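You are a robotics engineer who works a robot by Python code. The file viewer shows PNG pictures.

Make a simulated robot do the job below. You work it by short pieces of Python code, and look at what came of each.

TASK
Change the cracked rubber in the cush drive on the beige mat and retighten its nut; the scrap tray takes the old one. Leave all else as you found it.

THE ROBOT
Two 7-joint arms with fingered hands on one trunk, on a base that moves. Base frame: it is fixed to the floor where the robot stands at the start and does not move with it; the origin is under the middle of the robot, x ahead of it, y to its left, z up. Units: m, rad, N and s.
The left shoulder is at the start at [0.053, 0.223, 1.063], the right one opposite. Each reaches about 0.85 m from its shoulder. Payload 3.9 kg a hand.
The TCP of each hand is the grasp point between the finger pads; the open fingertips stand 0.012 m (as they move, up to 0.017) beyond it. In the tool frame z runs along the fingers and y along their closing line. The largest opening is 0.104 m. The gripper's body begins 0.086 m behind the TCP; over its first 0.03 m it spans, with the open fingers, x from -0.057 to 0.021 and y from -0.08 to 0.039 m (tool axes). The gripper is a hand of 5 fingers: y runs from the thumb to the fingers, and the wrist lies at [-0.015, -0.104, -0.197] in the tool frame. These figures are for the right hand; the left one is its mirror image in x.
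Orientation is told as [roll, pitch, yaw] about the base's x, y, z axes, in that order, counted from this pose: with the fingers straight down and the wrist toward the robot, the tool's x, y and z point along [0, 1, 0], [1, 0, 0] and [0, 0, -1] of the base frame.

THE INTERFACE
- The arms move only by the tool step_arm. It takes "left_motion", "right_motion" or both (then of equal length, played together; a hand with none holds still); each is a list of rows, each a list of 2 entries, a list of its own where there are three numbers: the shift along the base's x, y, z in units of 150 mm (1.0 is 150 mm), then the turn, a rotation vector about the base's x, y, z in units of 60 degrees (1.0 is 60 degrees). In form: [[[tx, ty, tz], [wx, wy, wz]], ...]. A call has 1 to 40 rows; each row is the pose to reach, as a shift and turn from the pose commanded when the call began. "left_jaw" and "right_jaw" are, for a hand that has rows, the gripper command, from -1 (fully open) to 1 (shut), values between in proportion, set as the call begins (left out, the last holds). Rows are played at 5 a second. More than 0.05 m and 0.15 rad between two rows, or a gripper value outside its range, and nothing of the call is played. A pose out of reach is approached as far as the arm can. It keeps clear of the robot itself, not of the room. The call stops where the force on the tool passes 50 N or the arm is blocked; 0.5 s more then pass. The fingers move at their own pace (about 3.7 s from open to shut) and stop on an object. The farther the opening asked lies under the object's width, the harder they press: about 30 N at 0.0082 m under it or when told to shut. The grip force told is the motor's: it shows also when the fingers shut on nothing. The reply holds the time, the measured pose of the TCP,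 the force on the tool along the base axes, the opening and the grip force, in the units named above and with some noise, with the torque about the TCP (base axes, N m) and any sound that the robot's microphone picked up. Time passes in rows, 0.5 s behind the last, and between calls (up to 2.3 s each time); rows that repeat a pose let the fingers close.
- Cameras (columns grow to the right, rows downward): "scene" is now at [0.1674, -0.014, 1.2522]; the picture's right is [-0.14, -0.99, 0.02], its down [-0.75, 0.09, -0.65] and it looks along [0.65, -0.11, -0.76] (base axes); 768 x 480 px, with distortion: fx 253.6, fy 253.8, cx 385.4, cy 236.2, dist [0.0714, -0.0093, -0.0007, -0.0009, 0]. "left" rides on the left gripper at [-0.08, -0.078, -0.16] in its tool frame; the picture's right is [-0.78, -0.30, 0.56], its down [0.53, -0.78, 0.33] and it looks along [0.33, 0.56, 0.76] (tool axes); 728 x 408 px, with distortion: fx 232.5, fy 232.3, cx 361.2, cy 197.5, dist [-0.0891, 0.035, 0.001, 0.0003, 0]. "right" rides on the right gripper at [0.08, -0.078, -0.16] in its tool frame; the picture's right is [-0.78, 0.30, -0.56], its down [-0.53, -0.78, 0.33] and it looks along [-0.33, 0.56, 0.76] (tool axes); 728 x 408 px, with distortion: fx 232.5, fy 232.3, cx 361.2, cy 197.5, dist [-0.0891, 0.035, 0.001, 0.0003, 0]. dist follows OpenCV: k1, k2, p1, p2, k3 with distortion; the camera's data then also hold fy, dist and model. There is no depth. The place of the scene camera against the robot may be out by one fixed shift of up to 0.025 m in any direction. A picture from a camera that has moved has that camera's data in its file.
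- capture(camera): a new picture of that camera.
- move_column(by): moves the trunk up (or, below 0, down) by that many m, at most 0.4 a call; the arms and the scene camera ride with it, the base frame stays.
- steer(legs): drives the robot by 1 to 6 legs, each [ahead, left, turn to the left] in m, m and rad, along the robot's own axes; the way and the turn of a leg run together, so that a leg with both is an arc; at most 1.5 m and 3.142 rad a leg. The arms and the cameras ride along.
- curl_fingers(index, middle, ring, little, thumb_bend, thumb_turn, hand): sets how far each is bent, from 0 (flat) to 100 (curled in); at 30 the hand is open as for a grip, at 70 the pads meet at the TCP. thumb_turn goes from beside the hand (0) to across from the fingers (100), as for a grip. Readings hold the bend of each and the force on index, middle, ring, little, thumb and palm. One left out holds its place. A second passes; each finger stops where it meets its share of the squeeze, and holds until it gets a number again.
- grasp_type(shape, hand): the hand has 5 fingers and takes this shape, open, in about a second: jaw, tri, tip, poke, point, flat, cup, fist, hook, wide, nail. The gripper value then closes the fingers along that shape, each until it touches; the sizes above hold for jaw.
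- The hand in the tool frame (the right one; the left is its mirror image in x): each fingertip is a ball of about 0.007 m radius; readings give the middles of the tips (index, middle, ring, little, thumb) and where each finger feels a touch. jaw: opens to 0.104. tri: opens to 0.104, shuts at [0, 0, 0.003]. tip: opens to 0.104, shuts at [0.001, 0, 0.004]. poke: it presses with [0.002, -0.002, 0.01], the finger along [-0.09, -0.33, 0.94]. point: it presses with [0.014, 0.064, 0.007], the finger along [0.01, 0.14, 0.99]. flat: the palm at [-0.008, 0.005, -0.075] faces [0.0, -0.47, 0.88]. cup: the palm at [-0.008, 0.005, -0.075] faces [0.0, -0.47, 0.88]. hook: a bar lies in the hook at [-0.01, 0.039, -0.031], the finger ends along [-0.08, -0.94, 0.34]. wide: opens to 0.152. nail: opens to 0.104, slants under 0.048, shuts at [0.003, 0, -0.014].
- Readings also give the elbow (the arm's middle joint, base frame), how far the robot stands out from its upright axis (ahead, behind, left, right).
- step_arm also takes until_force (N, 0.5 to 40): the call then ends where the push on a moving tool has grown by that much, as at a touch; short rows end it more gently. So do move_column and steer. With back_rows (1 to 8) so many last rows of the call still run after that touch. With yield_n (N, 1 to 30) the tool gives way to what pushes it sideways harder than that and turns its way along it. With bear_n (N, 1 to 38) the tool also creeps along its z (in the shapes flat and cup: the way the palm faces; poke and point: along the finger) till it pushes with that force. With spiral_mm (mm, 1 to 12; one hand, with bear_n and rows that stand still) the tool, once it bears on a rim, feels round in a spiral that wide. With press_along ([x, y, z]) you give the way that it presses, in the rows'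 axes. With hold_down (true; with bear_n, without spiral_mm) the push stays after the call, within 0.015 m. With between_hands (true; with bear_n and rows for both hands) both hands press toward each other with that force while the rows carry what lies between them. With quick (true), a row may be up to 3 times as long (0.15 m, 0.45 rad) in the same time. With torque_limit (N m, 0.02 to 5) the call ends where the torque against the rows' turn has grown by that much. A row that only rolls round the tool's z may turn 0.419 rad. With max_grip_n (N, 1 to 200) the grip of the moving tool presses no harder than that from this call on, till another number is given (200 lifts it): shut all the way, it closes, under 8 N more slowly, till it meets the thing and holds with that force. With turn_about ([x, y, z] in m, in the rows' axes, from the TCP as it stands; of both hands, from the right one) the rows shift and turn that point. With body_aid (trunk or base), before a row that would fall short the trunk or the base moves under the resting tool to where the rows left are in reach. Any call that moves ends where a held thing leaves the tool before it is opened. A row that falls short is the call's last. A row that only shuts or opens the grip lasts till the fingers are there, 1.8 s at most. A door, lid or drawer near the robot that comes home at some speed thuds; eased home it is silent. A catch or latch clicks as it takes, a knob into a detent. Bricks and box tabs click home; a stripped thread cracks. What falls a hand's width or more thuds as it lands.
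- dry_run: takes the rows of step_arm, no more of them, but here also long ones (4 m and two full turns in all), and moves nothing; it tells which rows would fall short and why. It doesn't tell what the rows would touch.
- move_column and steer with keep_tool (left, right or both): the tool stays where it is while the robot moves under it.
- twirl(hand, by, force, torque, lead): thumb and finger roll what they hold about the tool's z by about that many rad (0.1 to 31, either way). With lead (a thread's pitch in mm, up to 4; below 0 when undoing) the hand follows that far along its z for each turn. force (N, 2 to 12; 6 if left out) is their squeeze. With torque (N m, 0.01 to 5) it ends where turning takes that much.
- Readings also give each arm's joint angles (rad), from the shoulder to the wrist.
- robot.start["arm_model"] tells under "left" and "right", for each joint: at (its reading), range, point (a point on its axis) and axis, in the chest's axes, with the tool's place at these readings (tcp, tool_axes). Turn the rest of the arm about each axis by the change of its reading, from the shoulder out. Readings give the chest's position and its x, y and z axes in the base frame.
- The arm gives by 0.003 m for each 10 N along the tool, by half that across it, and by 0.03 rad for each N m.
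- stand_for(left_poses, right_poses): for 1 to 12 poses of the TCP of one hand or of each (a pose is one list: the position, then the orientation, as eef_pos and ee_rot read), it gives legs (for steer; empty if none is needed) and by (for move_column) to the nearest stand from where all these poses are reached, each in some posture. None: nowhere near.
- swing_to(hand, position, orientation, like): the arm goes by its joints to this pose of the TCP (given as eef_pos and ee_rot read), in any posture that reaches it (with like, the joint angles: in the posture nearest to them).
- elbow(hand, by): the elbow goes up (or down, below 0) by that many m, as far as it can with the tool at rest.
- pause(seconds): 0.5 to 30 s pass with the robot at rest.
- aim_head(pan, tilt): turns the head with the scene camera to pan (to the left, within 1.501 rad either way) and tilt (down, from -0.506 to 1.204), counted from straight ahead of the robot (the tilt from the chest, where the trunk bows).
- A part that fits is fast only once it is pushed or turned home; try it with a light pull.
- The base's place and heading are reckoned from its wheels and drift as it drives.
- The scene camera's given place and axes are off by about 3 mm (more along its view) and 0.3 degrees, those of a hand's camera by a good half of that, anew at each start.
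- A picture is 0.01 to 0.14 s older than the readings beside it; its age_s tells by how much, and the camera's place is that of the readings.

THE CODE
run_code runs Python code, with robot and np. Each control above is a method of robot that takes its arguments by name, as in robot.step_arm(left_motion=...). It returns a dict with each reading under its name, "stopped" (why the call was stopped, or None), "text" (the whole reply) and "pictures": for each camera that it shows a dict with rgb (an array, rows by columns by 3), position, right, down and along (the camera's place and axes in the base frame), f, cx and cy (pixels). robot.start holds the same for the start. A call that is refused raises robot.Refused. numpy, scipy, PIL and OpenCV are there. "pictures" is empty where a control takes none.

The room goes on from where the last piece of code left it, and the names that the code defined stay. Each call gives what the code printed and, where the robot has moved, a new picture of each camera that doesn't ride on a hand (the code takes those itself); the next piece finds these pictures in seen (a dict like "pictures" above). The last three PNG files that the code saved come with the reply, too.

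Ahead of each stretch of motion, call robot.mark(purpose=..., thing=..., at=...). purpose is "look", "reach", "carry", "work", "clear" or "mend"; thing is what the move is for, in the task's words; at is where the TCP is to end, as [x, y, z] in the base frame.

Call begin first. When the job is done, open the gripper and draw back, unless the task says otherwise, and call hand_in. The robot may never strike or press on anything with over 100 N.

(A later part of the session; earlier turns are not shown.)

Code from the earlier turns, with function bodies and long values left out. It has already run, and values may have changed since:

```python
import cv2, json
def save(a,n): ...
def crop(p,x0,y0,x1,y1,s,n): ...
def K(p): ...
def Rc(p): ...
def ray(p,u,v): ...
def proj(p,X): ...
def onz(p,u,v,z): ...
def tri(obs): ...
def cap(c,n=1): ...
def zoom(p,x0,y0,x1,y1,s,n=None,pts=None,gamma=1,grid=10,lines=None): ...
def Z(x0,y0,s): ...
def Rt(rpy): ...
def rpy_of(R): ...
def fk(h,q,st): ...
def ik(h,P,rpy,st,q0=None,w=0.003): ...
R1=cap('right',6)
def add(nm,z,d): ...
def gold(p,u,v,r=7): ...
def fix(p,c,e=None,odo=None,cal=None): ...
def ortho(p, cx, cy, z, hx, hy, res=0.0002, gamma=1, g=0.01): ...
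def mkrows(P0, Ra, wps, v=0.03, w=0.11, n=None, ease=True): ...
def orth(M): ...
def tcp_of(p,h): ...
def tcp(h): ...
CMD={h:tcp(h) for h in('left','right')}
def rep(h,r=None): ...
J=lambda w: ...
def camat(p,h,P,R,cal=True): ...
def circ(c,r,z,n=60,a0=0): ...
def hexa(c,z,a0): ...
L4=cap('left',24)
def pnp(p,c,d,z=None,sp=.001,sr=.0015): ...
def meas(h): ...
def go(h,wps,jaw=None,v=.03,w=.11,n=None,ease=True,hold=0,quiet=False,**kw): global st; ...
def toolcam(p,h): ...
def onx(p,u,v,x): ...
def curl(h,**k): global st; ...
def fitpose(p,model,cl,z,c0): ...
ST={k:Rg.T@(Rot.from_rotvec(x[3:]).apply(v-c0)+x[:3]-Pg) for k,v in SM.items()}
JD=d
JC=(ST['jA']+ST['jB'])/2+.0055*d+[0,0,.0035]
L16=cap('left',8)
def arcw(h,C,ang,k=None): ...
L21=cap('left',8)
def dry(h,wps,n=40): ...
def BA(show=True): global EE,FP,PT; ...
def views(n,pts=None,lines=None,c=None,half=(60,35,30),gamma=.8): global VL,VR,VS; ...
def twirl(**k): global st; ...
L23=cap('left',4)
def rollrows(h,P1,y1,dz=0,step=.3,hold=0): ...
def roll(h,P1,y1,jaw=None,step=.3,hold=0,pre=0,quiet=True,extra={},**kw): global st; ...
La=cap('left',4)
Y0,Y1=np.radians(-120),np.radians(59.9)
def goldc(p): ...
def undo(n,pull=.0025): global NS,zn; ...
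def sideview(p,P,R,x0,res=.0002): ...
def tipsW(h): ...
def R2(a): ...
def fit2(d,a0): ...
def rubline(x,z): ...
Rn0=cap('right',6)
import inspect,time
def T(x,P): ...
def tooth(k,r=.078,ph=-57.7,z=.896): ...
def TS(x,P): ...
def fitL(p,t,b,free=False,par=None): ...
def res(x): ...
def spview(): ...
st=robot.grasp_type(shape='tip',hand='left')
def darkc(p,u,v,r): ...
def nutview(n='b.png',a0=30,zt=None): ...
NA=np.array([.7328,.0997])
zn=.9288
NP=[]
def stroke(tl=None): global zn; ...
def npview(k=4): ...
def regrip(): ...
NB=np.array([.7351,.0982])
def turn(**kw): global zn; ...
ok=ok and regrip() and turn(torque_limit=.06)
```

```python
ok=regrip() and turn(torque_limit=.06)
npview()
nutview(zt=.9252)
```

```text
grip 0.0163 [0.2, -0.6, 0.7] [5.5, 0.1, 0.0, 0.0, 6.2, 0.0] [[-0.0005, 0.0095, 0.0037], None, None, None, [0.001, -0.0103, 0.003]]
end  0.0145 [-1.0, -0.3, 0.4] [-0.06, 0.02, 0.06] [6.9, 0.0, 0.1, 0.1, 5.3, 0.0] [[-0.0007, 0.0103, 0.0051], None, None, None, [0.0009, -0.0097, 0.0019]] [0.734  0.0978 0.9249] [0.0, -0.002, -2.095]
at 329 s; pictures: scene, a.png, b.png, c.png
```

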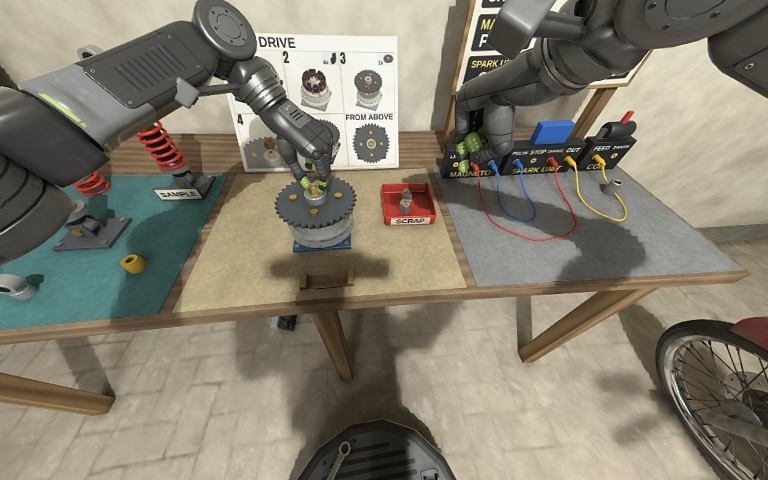

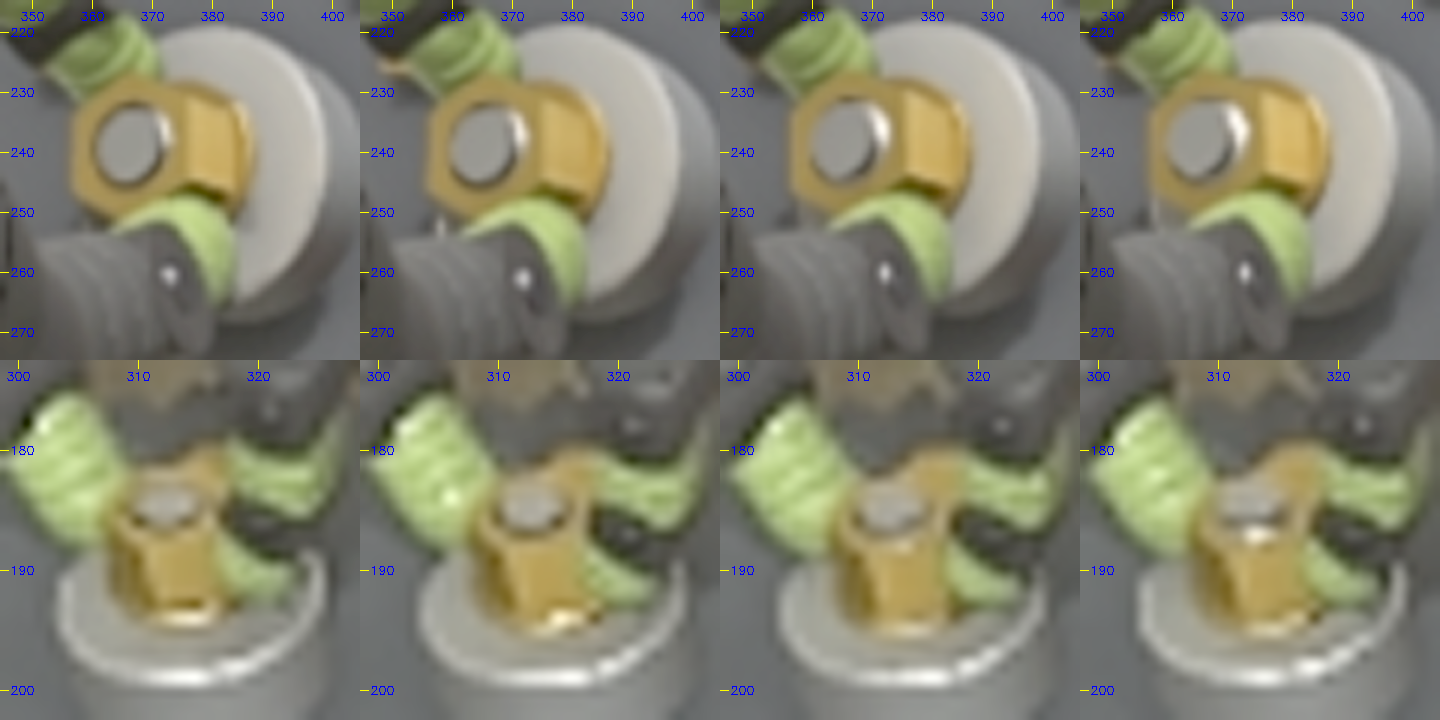

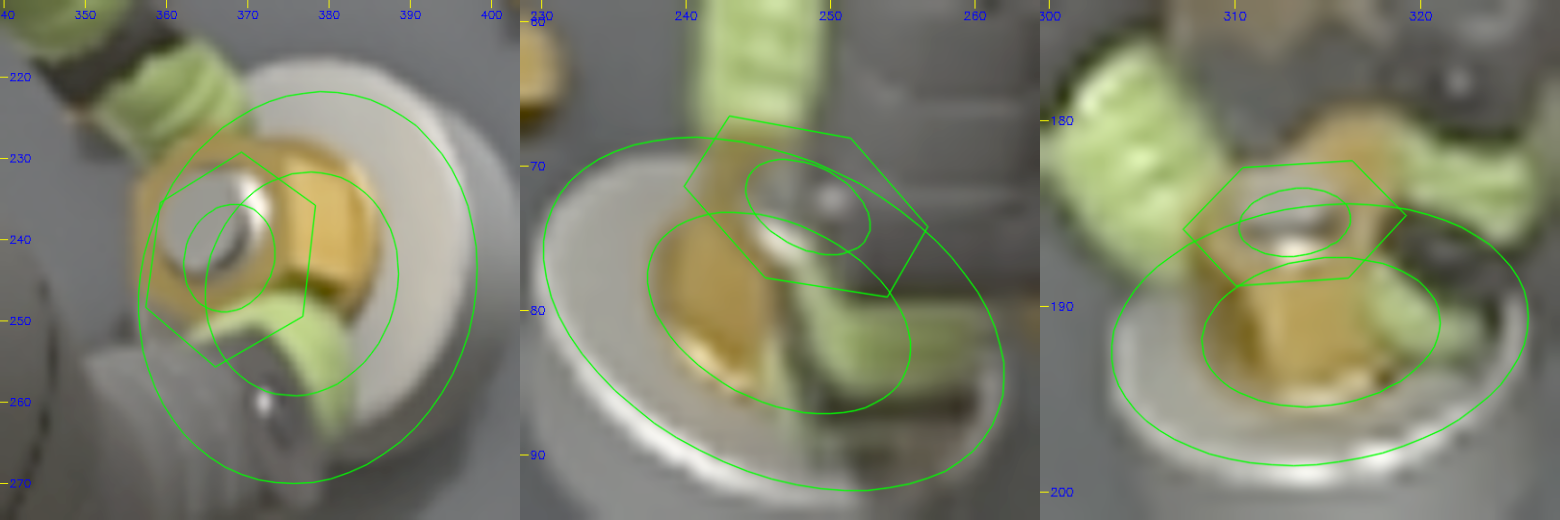

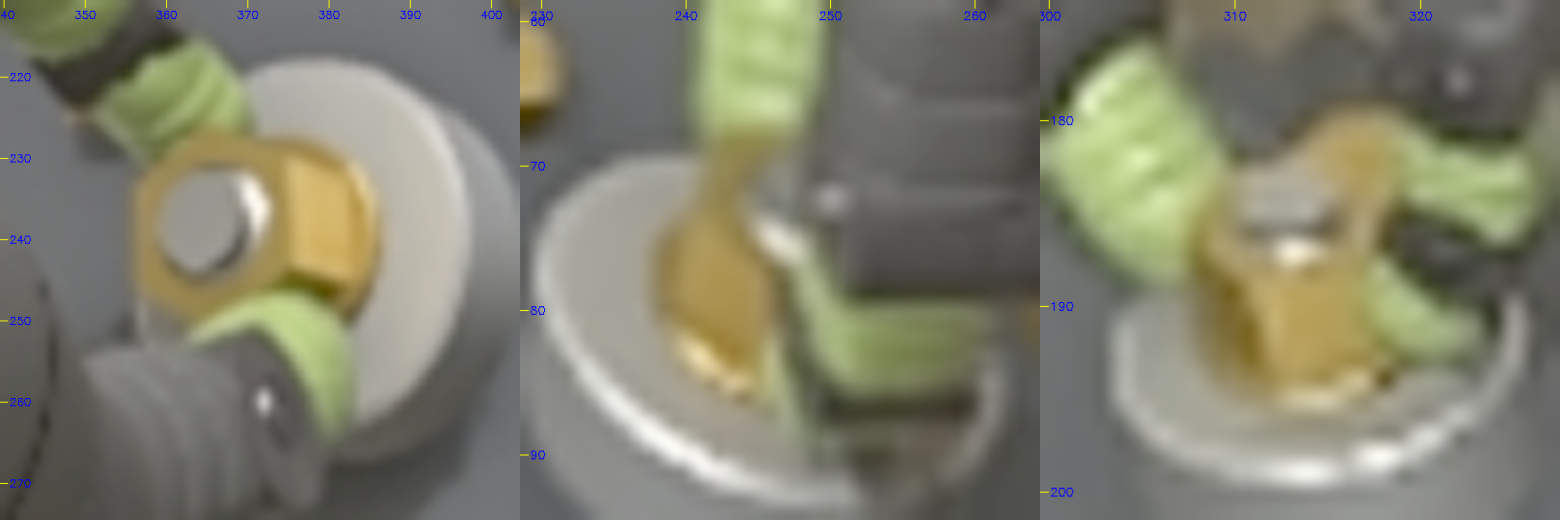

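```python
zn=.9245
ok=regrip()
if ok:
    roll('left',[*NB,zn-.0005],Y0,step=.12,torque_limit=.06,quiet=False)
    print(st.get('left_touch'))
nutview(zt=.9252)
```

```text
grip 0.0143 [0.2, 1.2, 0.8] [7.2, 0.0, 0.0, 0.0, 5.0, 0.0] [[-0.0021, 0.0089, 0.0047], None, None, None, [0.0017, -0.0117, 0.0043]]
t 339.4 STOP stopped in row 16 (left hand): the torque grew by the amount asked; the commanded pose is now the measured one
  left tcp [0.7352 0.1012 0.9261] [ 0.0011 -0.0062 -0.4018] read [0.7335, 0.1018, 0.9247] [0.003, -0.004, -0.401] cmd [0.7343 0.1015 0.9254] [ 0.0021 -0.0051 -0.4014]
  F [0.9, 1.3, -0.8] M [-0.01, -0.02, 0.11] w 0.0135 g 6.1 ff [8.2, 0.0, 0.0, 0.0, 6.1, 0.0]
   left_touch [[-0.0013, 0.0101, 0.0055], None, None, None, [-0.0011, -0.011, 0.0032]]
   left joints allow a turn about the tool's z of [2.269, -2.443]
   stopped in row 16 (left hand) the torque grew by the amount asked; the commanded pose is now the measured one
[[-0.0013, 0.0101, 0.0055], None, None, None, [-0.0011, -0.011, 0.0032]]
at 339 s; pictures: scene, b.png, c.png
```

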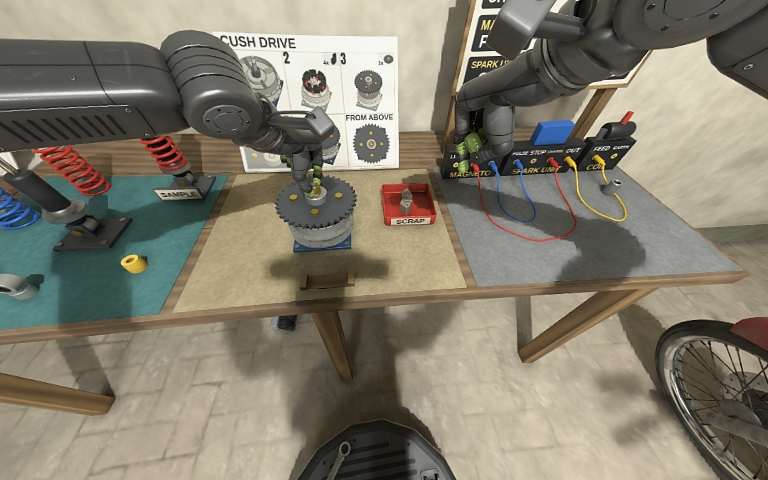

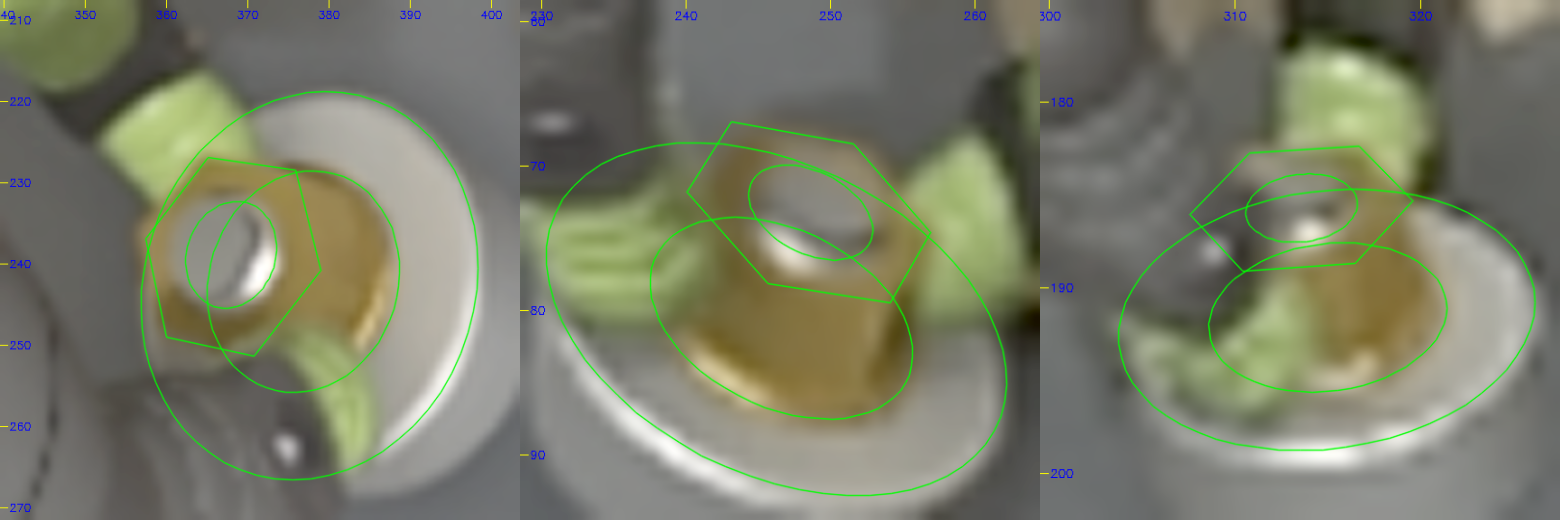

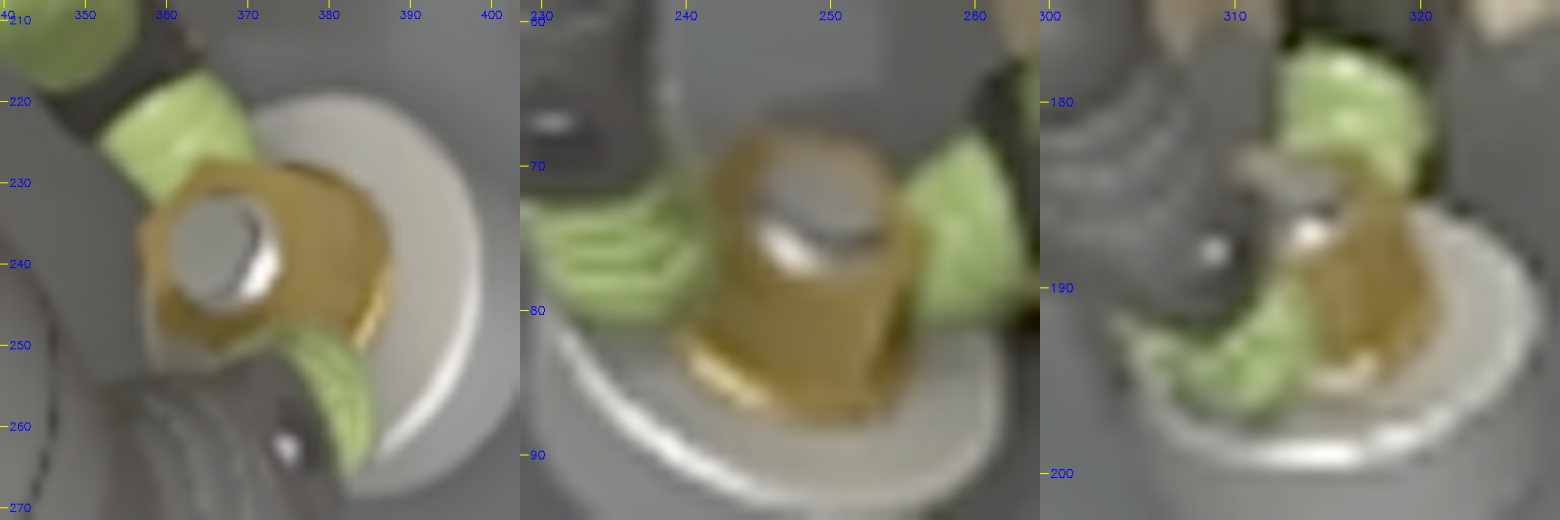

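```python
print(st['head pan, tilt'],st['trunk travel left (down, up)'],st['chest position'],st['chest axes'],st['left_joint angles'],st['right_joint angles'],st['stands out'])
print(robot.start['arm_model'])
RB=fix(cap('right',6),'R');SB=fix(cap('scene',6),'S')
save(zoom(RB,0,250,200,408,6,gamma=.6),'a.png');save(zoom(SB,280,410,460,480,7,gamma=.6),'b.png')
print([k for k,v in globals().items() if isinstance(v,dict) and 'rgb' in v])
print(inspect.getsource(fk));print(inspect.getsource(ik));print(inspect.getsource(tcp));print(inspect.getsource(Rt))
```

```text
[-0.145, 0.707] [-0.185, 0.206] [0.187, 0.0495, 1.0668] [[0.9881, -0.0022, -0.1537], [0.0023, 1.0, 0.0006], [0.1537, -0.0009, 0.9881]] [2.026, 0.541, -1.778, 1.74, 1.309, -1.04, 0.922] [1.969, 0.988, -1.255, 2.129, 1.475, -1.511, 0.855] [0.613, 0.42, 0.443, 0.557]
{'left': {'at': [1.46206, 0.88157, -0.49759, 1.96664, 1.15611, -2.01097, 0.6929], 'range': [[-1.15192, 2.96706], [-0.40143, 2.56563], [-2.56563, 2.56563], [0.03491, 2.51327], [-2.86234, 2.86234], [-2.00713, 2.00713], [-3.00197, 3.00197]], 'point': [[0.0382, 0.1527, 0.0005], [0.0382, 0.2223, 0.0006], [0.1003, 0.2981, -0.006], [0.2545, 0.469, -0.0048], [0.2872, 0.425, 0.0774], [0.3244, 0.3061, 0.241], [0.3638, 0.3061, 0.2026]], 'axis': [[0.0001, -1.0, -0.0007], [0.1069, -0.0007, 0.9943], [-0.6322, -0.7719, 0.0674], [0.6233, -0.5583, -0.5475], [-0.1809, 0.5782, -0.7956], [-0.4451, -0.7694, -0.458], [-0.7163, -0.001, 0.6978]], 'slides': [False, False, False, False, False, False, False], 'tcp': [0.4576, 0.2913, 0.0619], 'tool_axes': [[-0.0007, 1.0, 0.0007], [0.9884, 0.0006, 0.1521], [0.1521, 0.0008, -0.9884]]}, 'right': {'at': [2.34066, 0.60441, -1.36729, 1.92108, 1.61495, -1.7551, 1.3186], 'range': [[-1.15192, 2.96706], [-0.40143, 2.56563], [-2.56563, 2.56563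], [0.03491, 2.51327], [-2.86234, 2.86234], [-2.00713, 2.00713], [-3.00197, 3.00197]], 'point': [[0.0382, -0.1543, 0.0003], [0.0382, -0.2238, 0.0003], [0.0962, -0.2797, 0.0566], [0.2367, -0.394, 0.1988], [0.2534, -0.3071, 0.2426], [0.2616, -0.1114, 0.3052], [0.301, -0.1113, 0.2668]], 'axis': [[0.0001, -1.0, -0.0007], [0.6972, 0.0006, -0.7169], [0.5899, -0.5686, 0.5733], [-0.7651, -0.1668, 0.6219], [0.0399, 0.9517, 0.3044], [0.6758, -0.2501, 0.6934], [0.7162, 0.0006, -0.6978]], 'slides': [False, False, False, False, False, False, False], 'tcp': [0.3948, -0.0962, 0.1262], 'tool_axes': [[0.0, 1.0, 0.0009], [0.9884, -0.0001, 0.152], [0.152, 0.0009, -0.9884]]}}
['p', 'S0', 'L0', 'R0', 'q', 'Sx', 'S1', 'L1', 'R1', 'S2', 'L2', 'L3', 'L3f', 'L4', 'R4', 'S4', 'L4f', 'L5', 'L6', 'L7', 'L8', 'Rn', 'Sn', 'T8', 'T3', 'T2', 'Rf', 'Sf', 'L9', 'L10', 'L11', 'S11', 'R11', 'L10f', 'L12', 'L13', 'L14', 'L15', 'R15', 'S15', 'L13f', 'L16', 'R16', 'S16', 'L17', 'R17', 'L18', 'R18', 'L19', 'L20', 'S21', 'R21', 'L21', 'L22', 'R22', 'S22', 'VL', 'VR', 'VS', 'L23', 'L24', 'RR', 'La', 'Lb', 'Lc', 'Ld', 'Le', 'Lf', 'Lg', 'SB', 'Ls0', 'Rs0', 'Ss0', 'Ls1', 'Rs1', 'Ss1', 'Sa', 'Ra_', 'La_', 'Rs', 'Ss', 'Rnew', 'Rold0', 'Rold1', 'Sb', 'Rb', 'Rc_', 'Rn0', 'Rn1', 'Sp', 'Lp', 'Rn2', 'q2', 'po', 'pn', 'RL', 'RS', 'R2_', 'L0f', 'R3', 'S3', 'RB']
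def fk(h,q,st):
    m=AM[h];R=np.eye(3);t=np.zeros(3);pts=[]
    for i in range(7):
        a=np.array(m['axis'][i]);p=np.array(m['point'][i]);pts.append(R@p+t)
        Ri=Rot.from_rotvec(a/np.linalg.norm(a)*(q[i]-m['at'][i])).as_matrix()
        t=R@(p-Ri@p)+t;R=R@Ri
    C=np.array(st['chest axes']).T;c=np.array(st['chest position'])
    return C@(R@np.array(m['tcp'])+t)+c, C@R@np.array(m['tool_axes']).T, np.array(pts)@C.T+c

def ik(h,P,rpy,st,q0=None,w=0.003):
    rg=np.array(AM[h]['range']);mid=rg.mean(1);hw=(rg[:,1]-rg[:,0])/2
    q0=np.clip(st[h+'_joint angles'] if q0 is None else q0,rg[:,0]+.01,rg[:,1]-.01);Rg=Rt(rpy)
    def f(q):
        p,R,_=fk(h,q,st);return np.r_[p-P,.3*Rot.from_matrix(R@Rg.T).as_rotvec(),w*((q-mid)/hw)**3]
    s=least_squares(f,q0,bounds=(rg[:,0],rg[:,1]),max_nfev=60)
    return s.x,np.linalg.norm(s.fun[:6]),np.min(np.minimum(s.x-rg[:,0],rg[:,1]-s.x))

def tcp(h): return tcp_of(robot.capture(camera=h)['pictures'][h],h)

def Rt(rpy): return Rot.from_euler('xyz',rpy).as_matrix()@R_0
at 339 s; pictures: a.png, b.png
```

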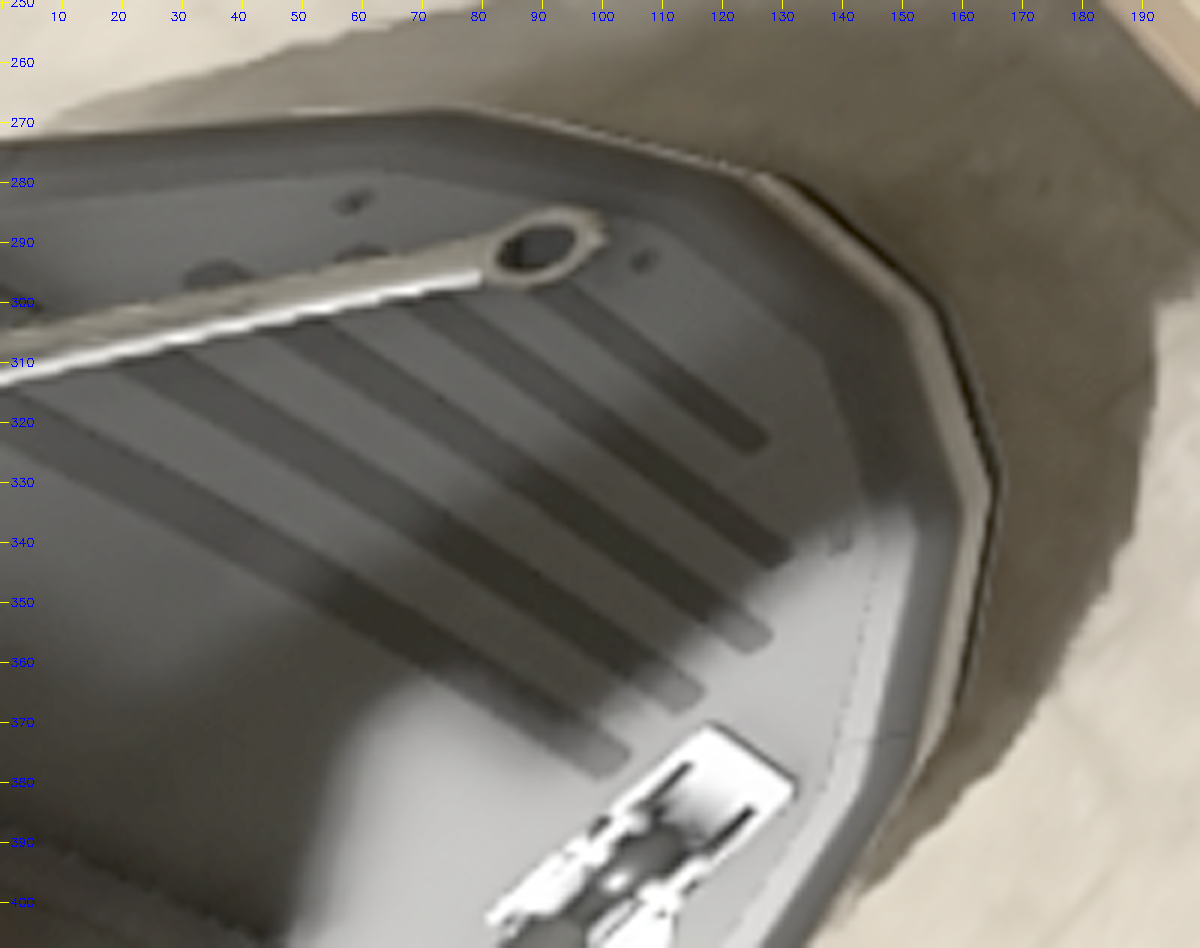

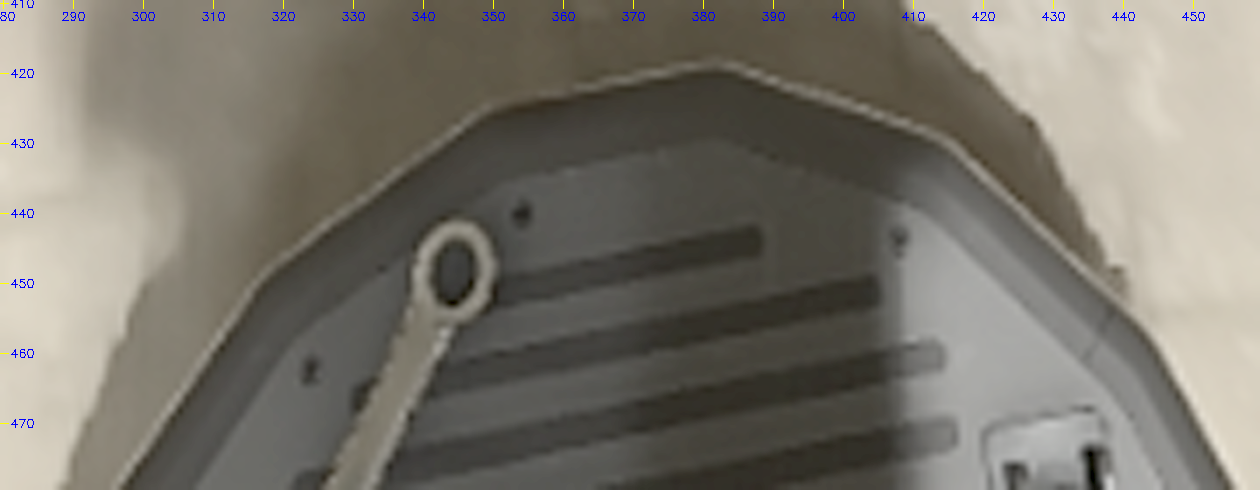

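```python
for k,v in list(globals().items()):
    if isinstance(v,dict) and 'rgb' in v:
        X_=np.array([.25,.21,.26]);c=(X_-np.array(v['position']))@Rc(v).T
        if c[2]>0 and abs(c[0]/c[2])<1.6 and abs(c[1]/c[2])<1: print(k,v['rgb'].shape,np.round(v['position'],3),proj(v,X_))
```

```text
S0 (480, 768, 3) [ 0.167 -0.014  1.252] [[298.0486 443.5445]]
L0 (408, 728, 3) [0.402 0.213 1.219] [[558.9152 345.4268]]
R0 (408, 728, 3) [ 0.35  -0.015  1.294] [[ 98.2649 298.5298]]
Sx (480, 768, 3) [ 0.163 -0.02   1.235] [[294.8189 441.3513]]
R1 (408, 728, 3) [0.519 0.034 1.292] [[ 46.1435 380.7793]]
R4 (408, 728, 3) [0.521 0.034 1.292] [[ 44.0512 381.9406]]
Rn (408, 728, 3) [0.521 0.034 1.292] [[ 44.1944 381.9368]]
T8 (408, 728, 3) [-0.079 -0.079 -0.163] [[320.3405 233.0991]]
T3 (408, 728, 3) [-0.079 -0.079 -0.163] [[320.3405 233.0991]]
T2 (408, 728, 3) [-0.079 -0.079 -0.163] [[320.3405 233.0991]]
Rf (408, 728, 3) [0.521 0.034 1.29 ] [[ 43.4984 381.7237]]
R11 (408, 728, 3) [0.521 0.034 1.292] [[ 44.134  381.9869]]
R15 (408, 728, 3) [0.521 0.034 1.292] [[ 44.2227 381.8917]]
R16 (408, 728, 3) [0.519 0.034 1.292] [[ 43.97   381.3448]]
R17 (408, 728, 3) [0.519 0.035 1.292] [[ 43.9351 381.3942]]
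R18 (408, 728, 3) [0.519 0.035 1.292] [[ 43.9698 381.3663]]
R21 (408, 728, 3) [0.52  0.034 1.291] [[ 45.0324 381.366 ]]
R22 (408, 728, 3) [0.521 0.033 1.293] [[ 42.3852 381.9704]]
La (408, 728, 3) [0.704 0.208 1.084] [[608.7756 160.9193]]
Lb (408, 728, 3) [ 0.762 -0.009  1.086] [[374.6332 378.8305]]
Lc (408, 728, 3) [0.706 0.204 1.088] [[608.8246 161.2164]]
Ld (408, 728, 3) [0.705 0.206 1.09 ] [[609.9254 161.3658]]
Le (408, 728, 3) [ 0.763 -0.008  1.111] [[380.5939 375.4546]]
Rb (408, 728, 3) [ 0.623 -0.237  1.   ] [[275.9441 142.9049]]
Rc_ (408, 728, 3) [ 0.607 -0.166  1.002] [[233.8883 139.1548]]
Rn0 (408, 728, 3) [ 0.605 -0.171  0.984] [[234.7567 137.504 ]]
Rn1 (408, 728, 3) [ 0.605 -0.171  0.984] [[234.8671 137.5319]]
at 339 s; pictures: none, as the robot has not moved
```

```python
robot.mark(purpose='look',thing='spanner',at=[float(v) for v in CMD['left'][0]])
st=robot.aim_head(pan=.2,tilt=1.2)
SB=fix(cap('scene',8),'S')
u,v=proj(SB,[.3,.18,.26])[0].astype(int)
save(zoom(SB,u-70,v-60,u+70,v+60,8,gamma=.55),'a.png')
save(np.hstack([zoom(La,540,90,700,230,5,gamma=.55),zoom(Rn0,160,70,320,210,5,gamma=.55)]),'b.png')
save(np.vstack([La['rgb'],Rn0['rgb']]),'c.png')
```

```text
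at 341 s; pictures: scene, a.png, b.png, c.png
```

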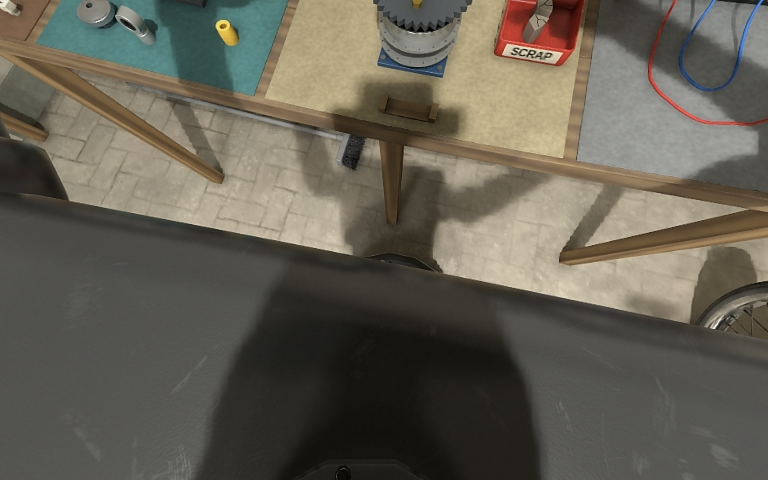

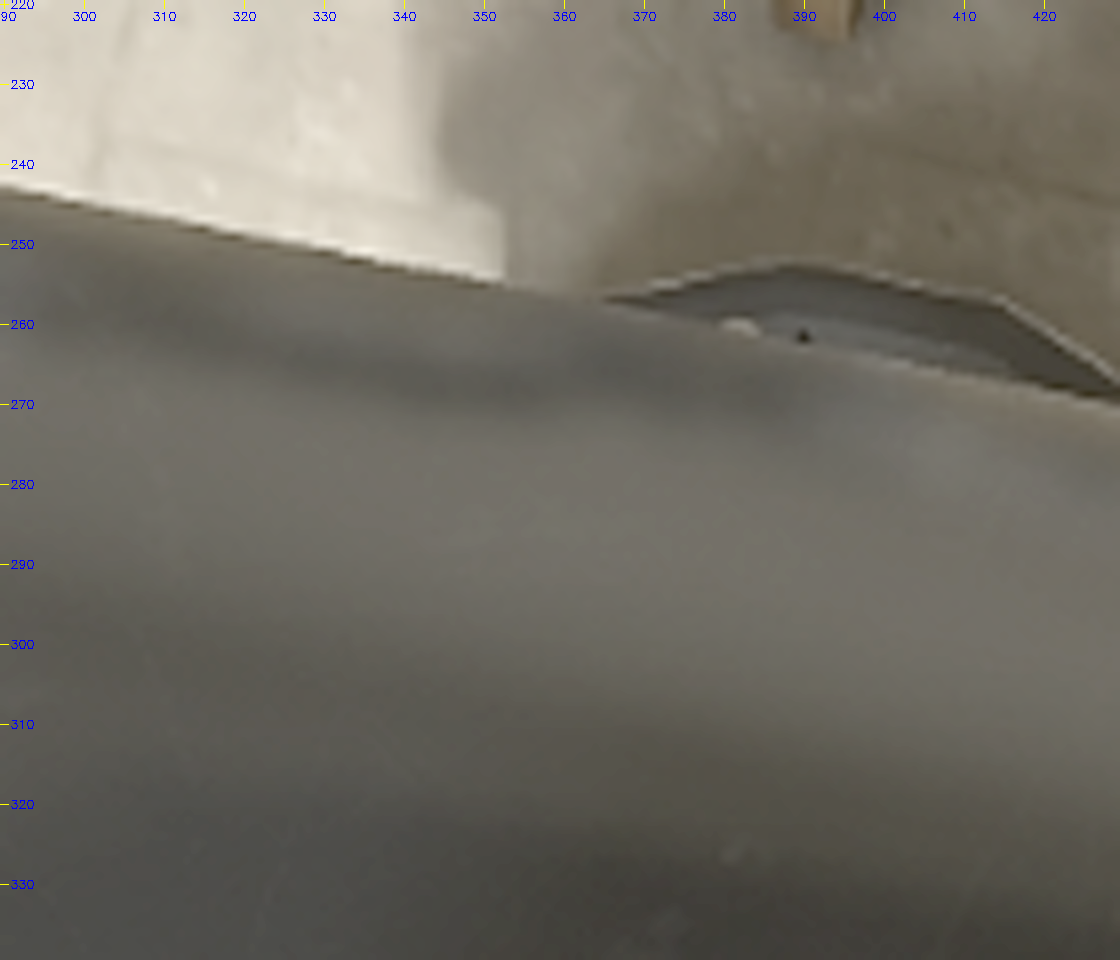

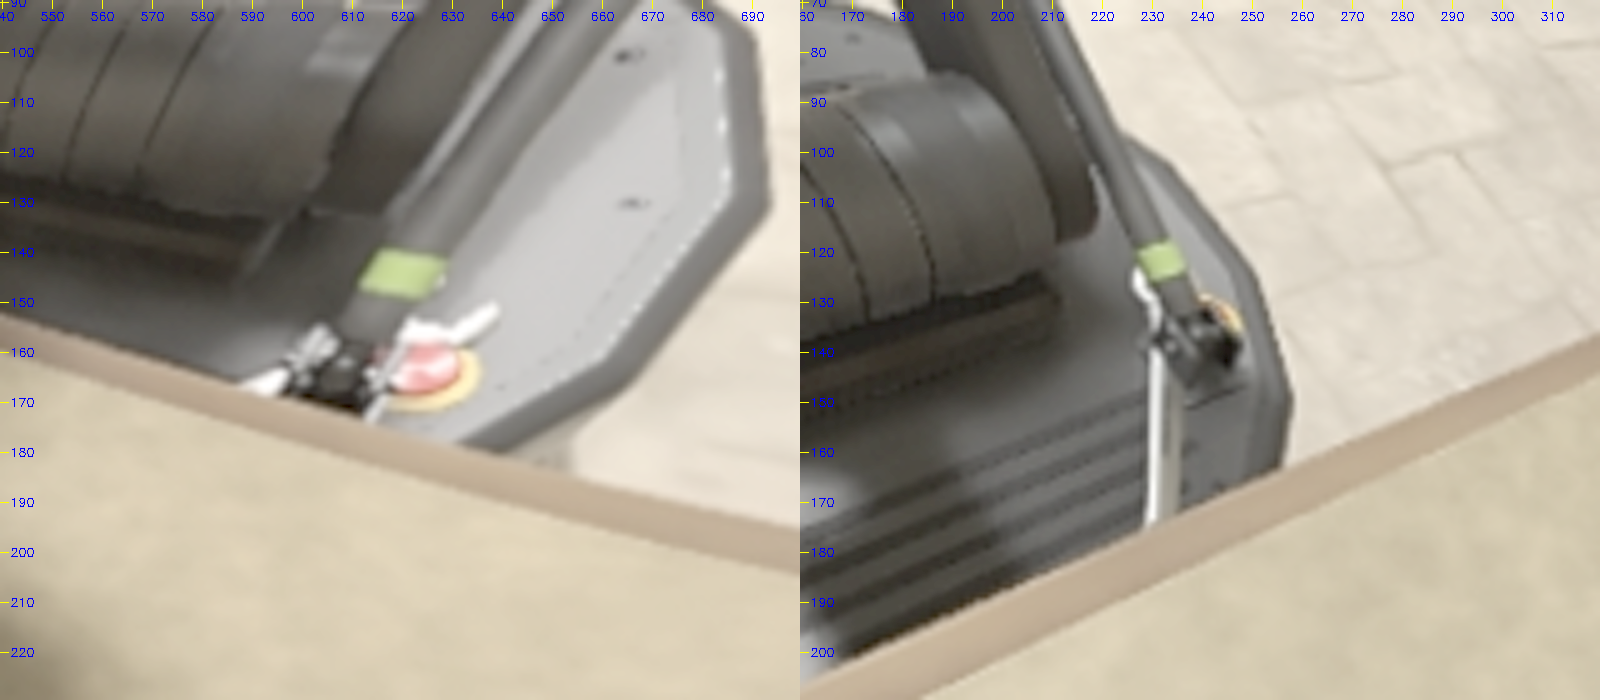

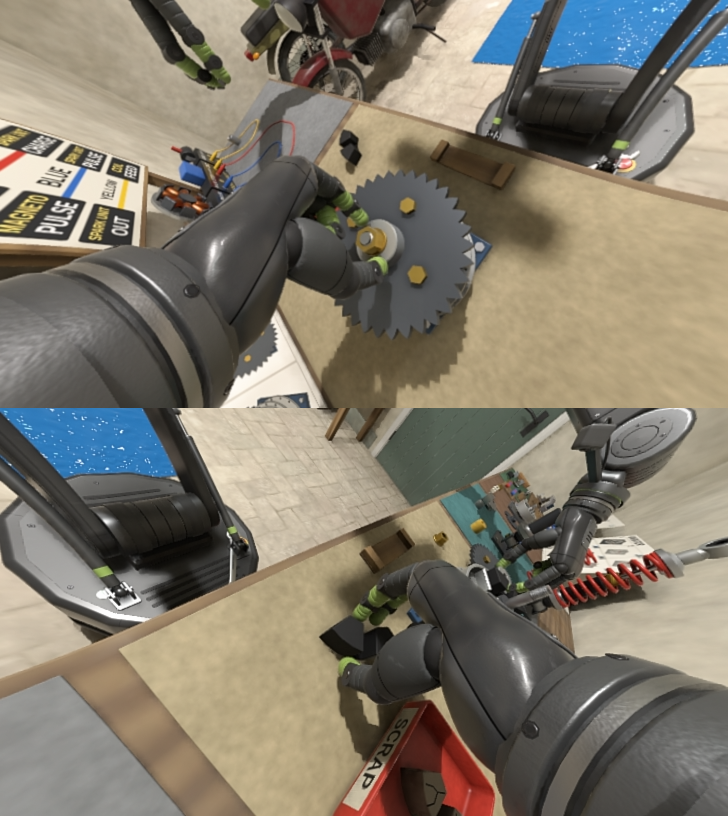

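```python
st=robot.aim_head(pan=-.145,tilt=.707)
W1=[([.734,.102,.97],[0,0,-.4]),([.60,.30,.98],[0,0,-.5]),([.45,.44,.93],[0,0,-.8]),([.38,.46,.80],[0,0,-1.2]),([.36,.40,.62],[0,0,-1.7]),([.33,.28,.46],[0,0,-2.2]),([.31,.20,.39],[0,0,-2.3])]
q=None
for P,r in W1+[([.294,.183,.346],[0,0,-2.3])]:
    q,e,m=ik('left',np.array(P),r,st,q);print(P,r,np.round(q,2),round(e,4),round(m,2),'elbow',np.round(fk('left',q,st)[2][3],3))
dry('left',W1+[([.294,.183,.346],[0,0,-2.3])])
print(robot.stand_for(left_poses=[[.294,.183,.266,0,0,-2.3]])['text'])
for nm in ['L3f','L4f','L5','L6','L7','L8','L10f','L13f']:
    p=globals()[nm];print(nm,np.round(p['position'],3),proj(p,PT['ring']))
```

```text
[0.734, 0.102, 0.97] [0, 0, -0.4] [ 1.89  0.54 -1.46  1.69  1.28 -1.28  0.8 ] 0.0 0.72 elbow [0.511 0.423 1.112]
[0.6, 0.3, 0.98] [0, 0, -0.5] [ 1.77  1.29 -1.2   2.19  1.56 -1.31  0.43] 0.0 0.33 elbow [0.333 0.582 1.075]
[0.45, 0.44, 0.93] [0, 0, -0.8] [ 1.71  2.04 -1.31  2.25  2.09 -1.21 -0.61] 0.0 0.26 elbow [0.094 0.573 1.069]
[0.38, 0.46, 0.8] [0, 0, -1.2] [ 1.48  2.14 -1.68  2.19  2.18 -1.05 -1.44] 0.0 0.32 elbow [0.07  0.559 1.098]
[0.36, 0.4, 0.62] [0, 0, -1.7] [ 0.34  1.61 -1.18  2.01  2.14 -0.62 -1.94] 0.0 0.51 elbow [0.234 0.6   1.059]
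[0.33, 0.28, 0.46] [0, 0, -2.2] [ 0.23  0.94 -1.1   1.68  1.41 -0.92 -1.83] 0.0 0.83 elbow [0.25  0.526 0.855]
[0.31, 0.2, 0.39] [0, 0, -2.3] [ 0.27  0.64 -1.22  1.43  1.26 -0.89 -1.84] 0.0 1.04 elbow [0.264 0.453 0.791]
[0.294, 0.183, 0.346] [0, 0, -2.3] [ 0.25  0.51 -1.22  1.22  1.27 -0.83 -1.95] 0.0 0.91 elbow [0.259 0.417 0.769]
every row is in reach
left fingertips at the last pose, as now bent (base frame): [[0.284, 0.173, 0.342], [0.302, 0.179, 0.405], [0.315, 0.169, 0.411], [0.324, 0.161, 0.416], [0.306, 0.191, 0.344]]
legs: []
by: -0.1
L3f [0.513 0.018 0.985] [[287.16   283.7963]]
L4f [0.505 0.029 1.04 ] [[329.7973 277.1848]]
L5 [0.51  0.024 0.974] [[279.8548 300.7635]]
L6 [0.511 0.025 0.976] [[282.3346 301.1198]]
L7 [0.507 0.025 0.978] [[283.7432 297.8677]]
L8 [0.507 0.025 0.978] [[283.3146 297.8188]]
L10f [0.498 0.026 0.976] [[285.7753 297.4537]]
L13f [0.495 0.016 0.977] [[278.7208 301.2843]]
at 342 s; pictures: scene
```

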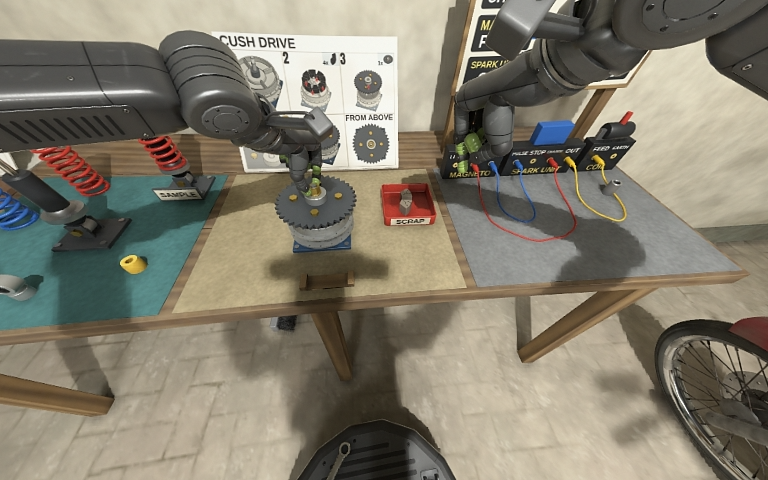

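```python
save(np.vstack([cv2.resize(p['rgb'],None,fx=2,fy=2,interpolation=cv2.INTER_CUBIC) for p in (L4,L16)]),'a.png')
save(np.vstack([cv2.resize(p['rgb'],None,fx=2,fy=2,interpolation=cv2.INTER_CUBIC) for p in (L21,L23)]),'b.png')
u,v=proj(R1,[.6,.09,.817])[0].astype(int);save(zoom(R1,max(0,u-80),max(0,v-70),u+80,v+70,7,gamma=.8),'c.png')
print(ST,JC,JD)
```

```text
{'jA': array([-0.0753,  0.0352,  0.0025]), 'jV': array([-0.0762,  0.0241,  0.0015]), 'jB': array([-0.0853,  0.0188,  0.0009]), 'jBt': array([-0.1031,  0.0293,  0.0017]), 'jAt': array([-0.0933,  0.0456,  0.0033]), '9': array([-0.044 ,  0.0172,  0.0022]), '1': array([-0.0366,  0.0127,  0.0018]), 'rh': array([ 0.1126, -0.0223, -0.0034]), 'rn': array([ 0.1152, -0.032 , -0.0043]), 'rf': array([ 0.1096, -0.0121, -0.0025])} [-0.085   0.0297  0.0054] [-0.8626  0.5044  0.0384]
at 342 s; pictures: a.png, b.png, c.png
```

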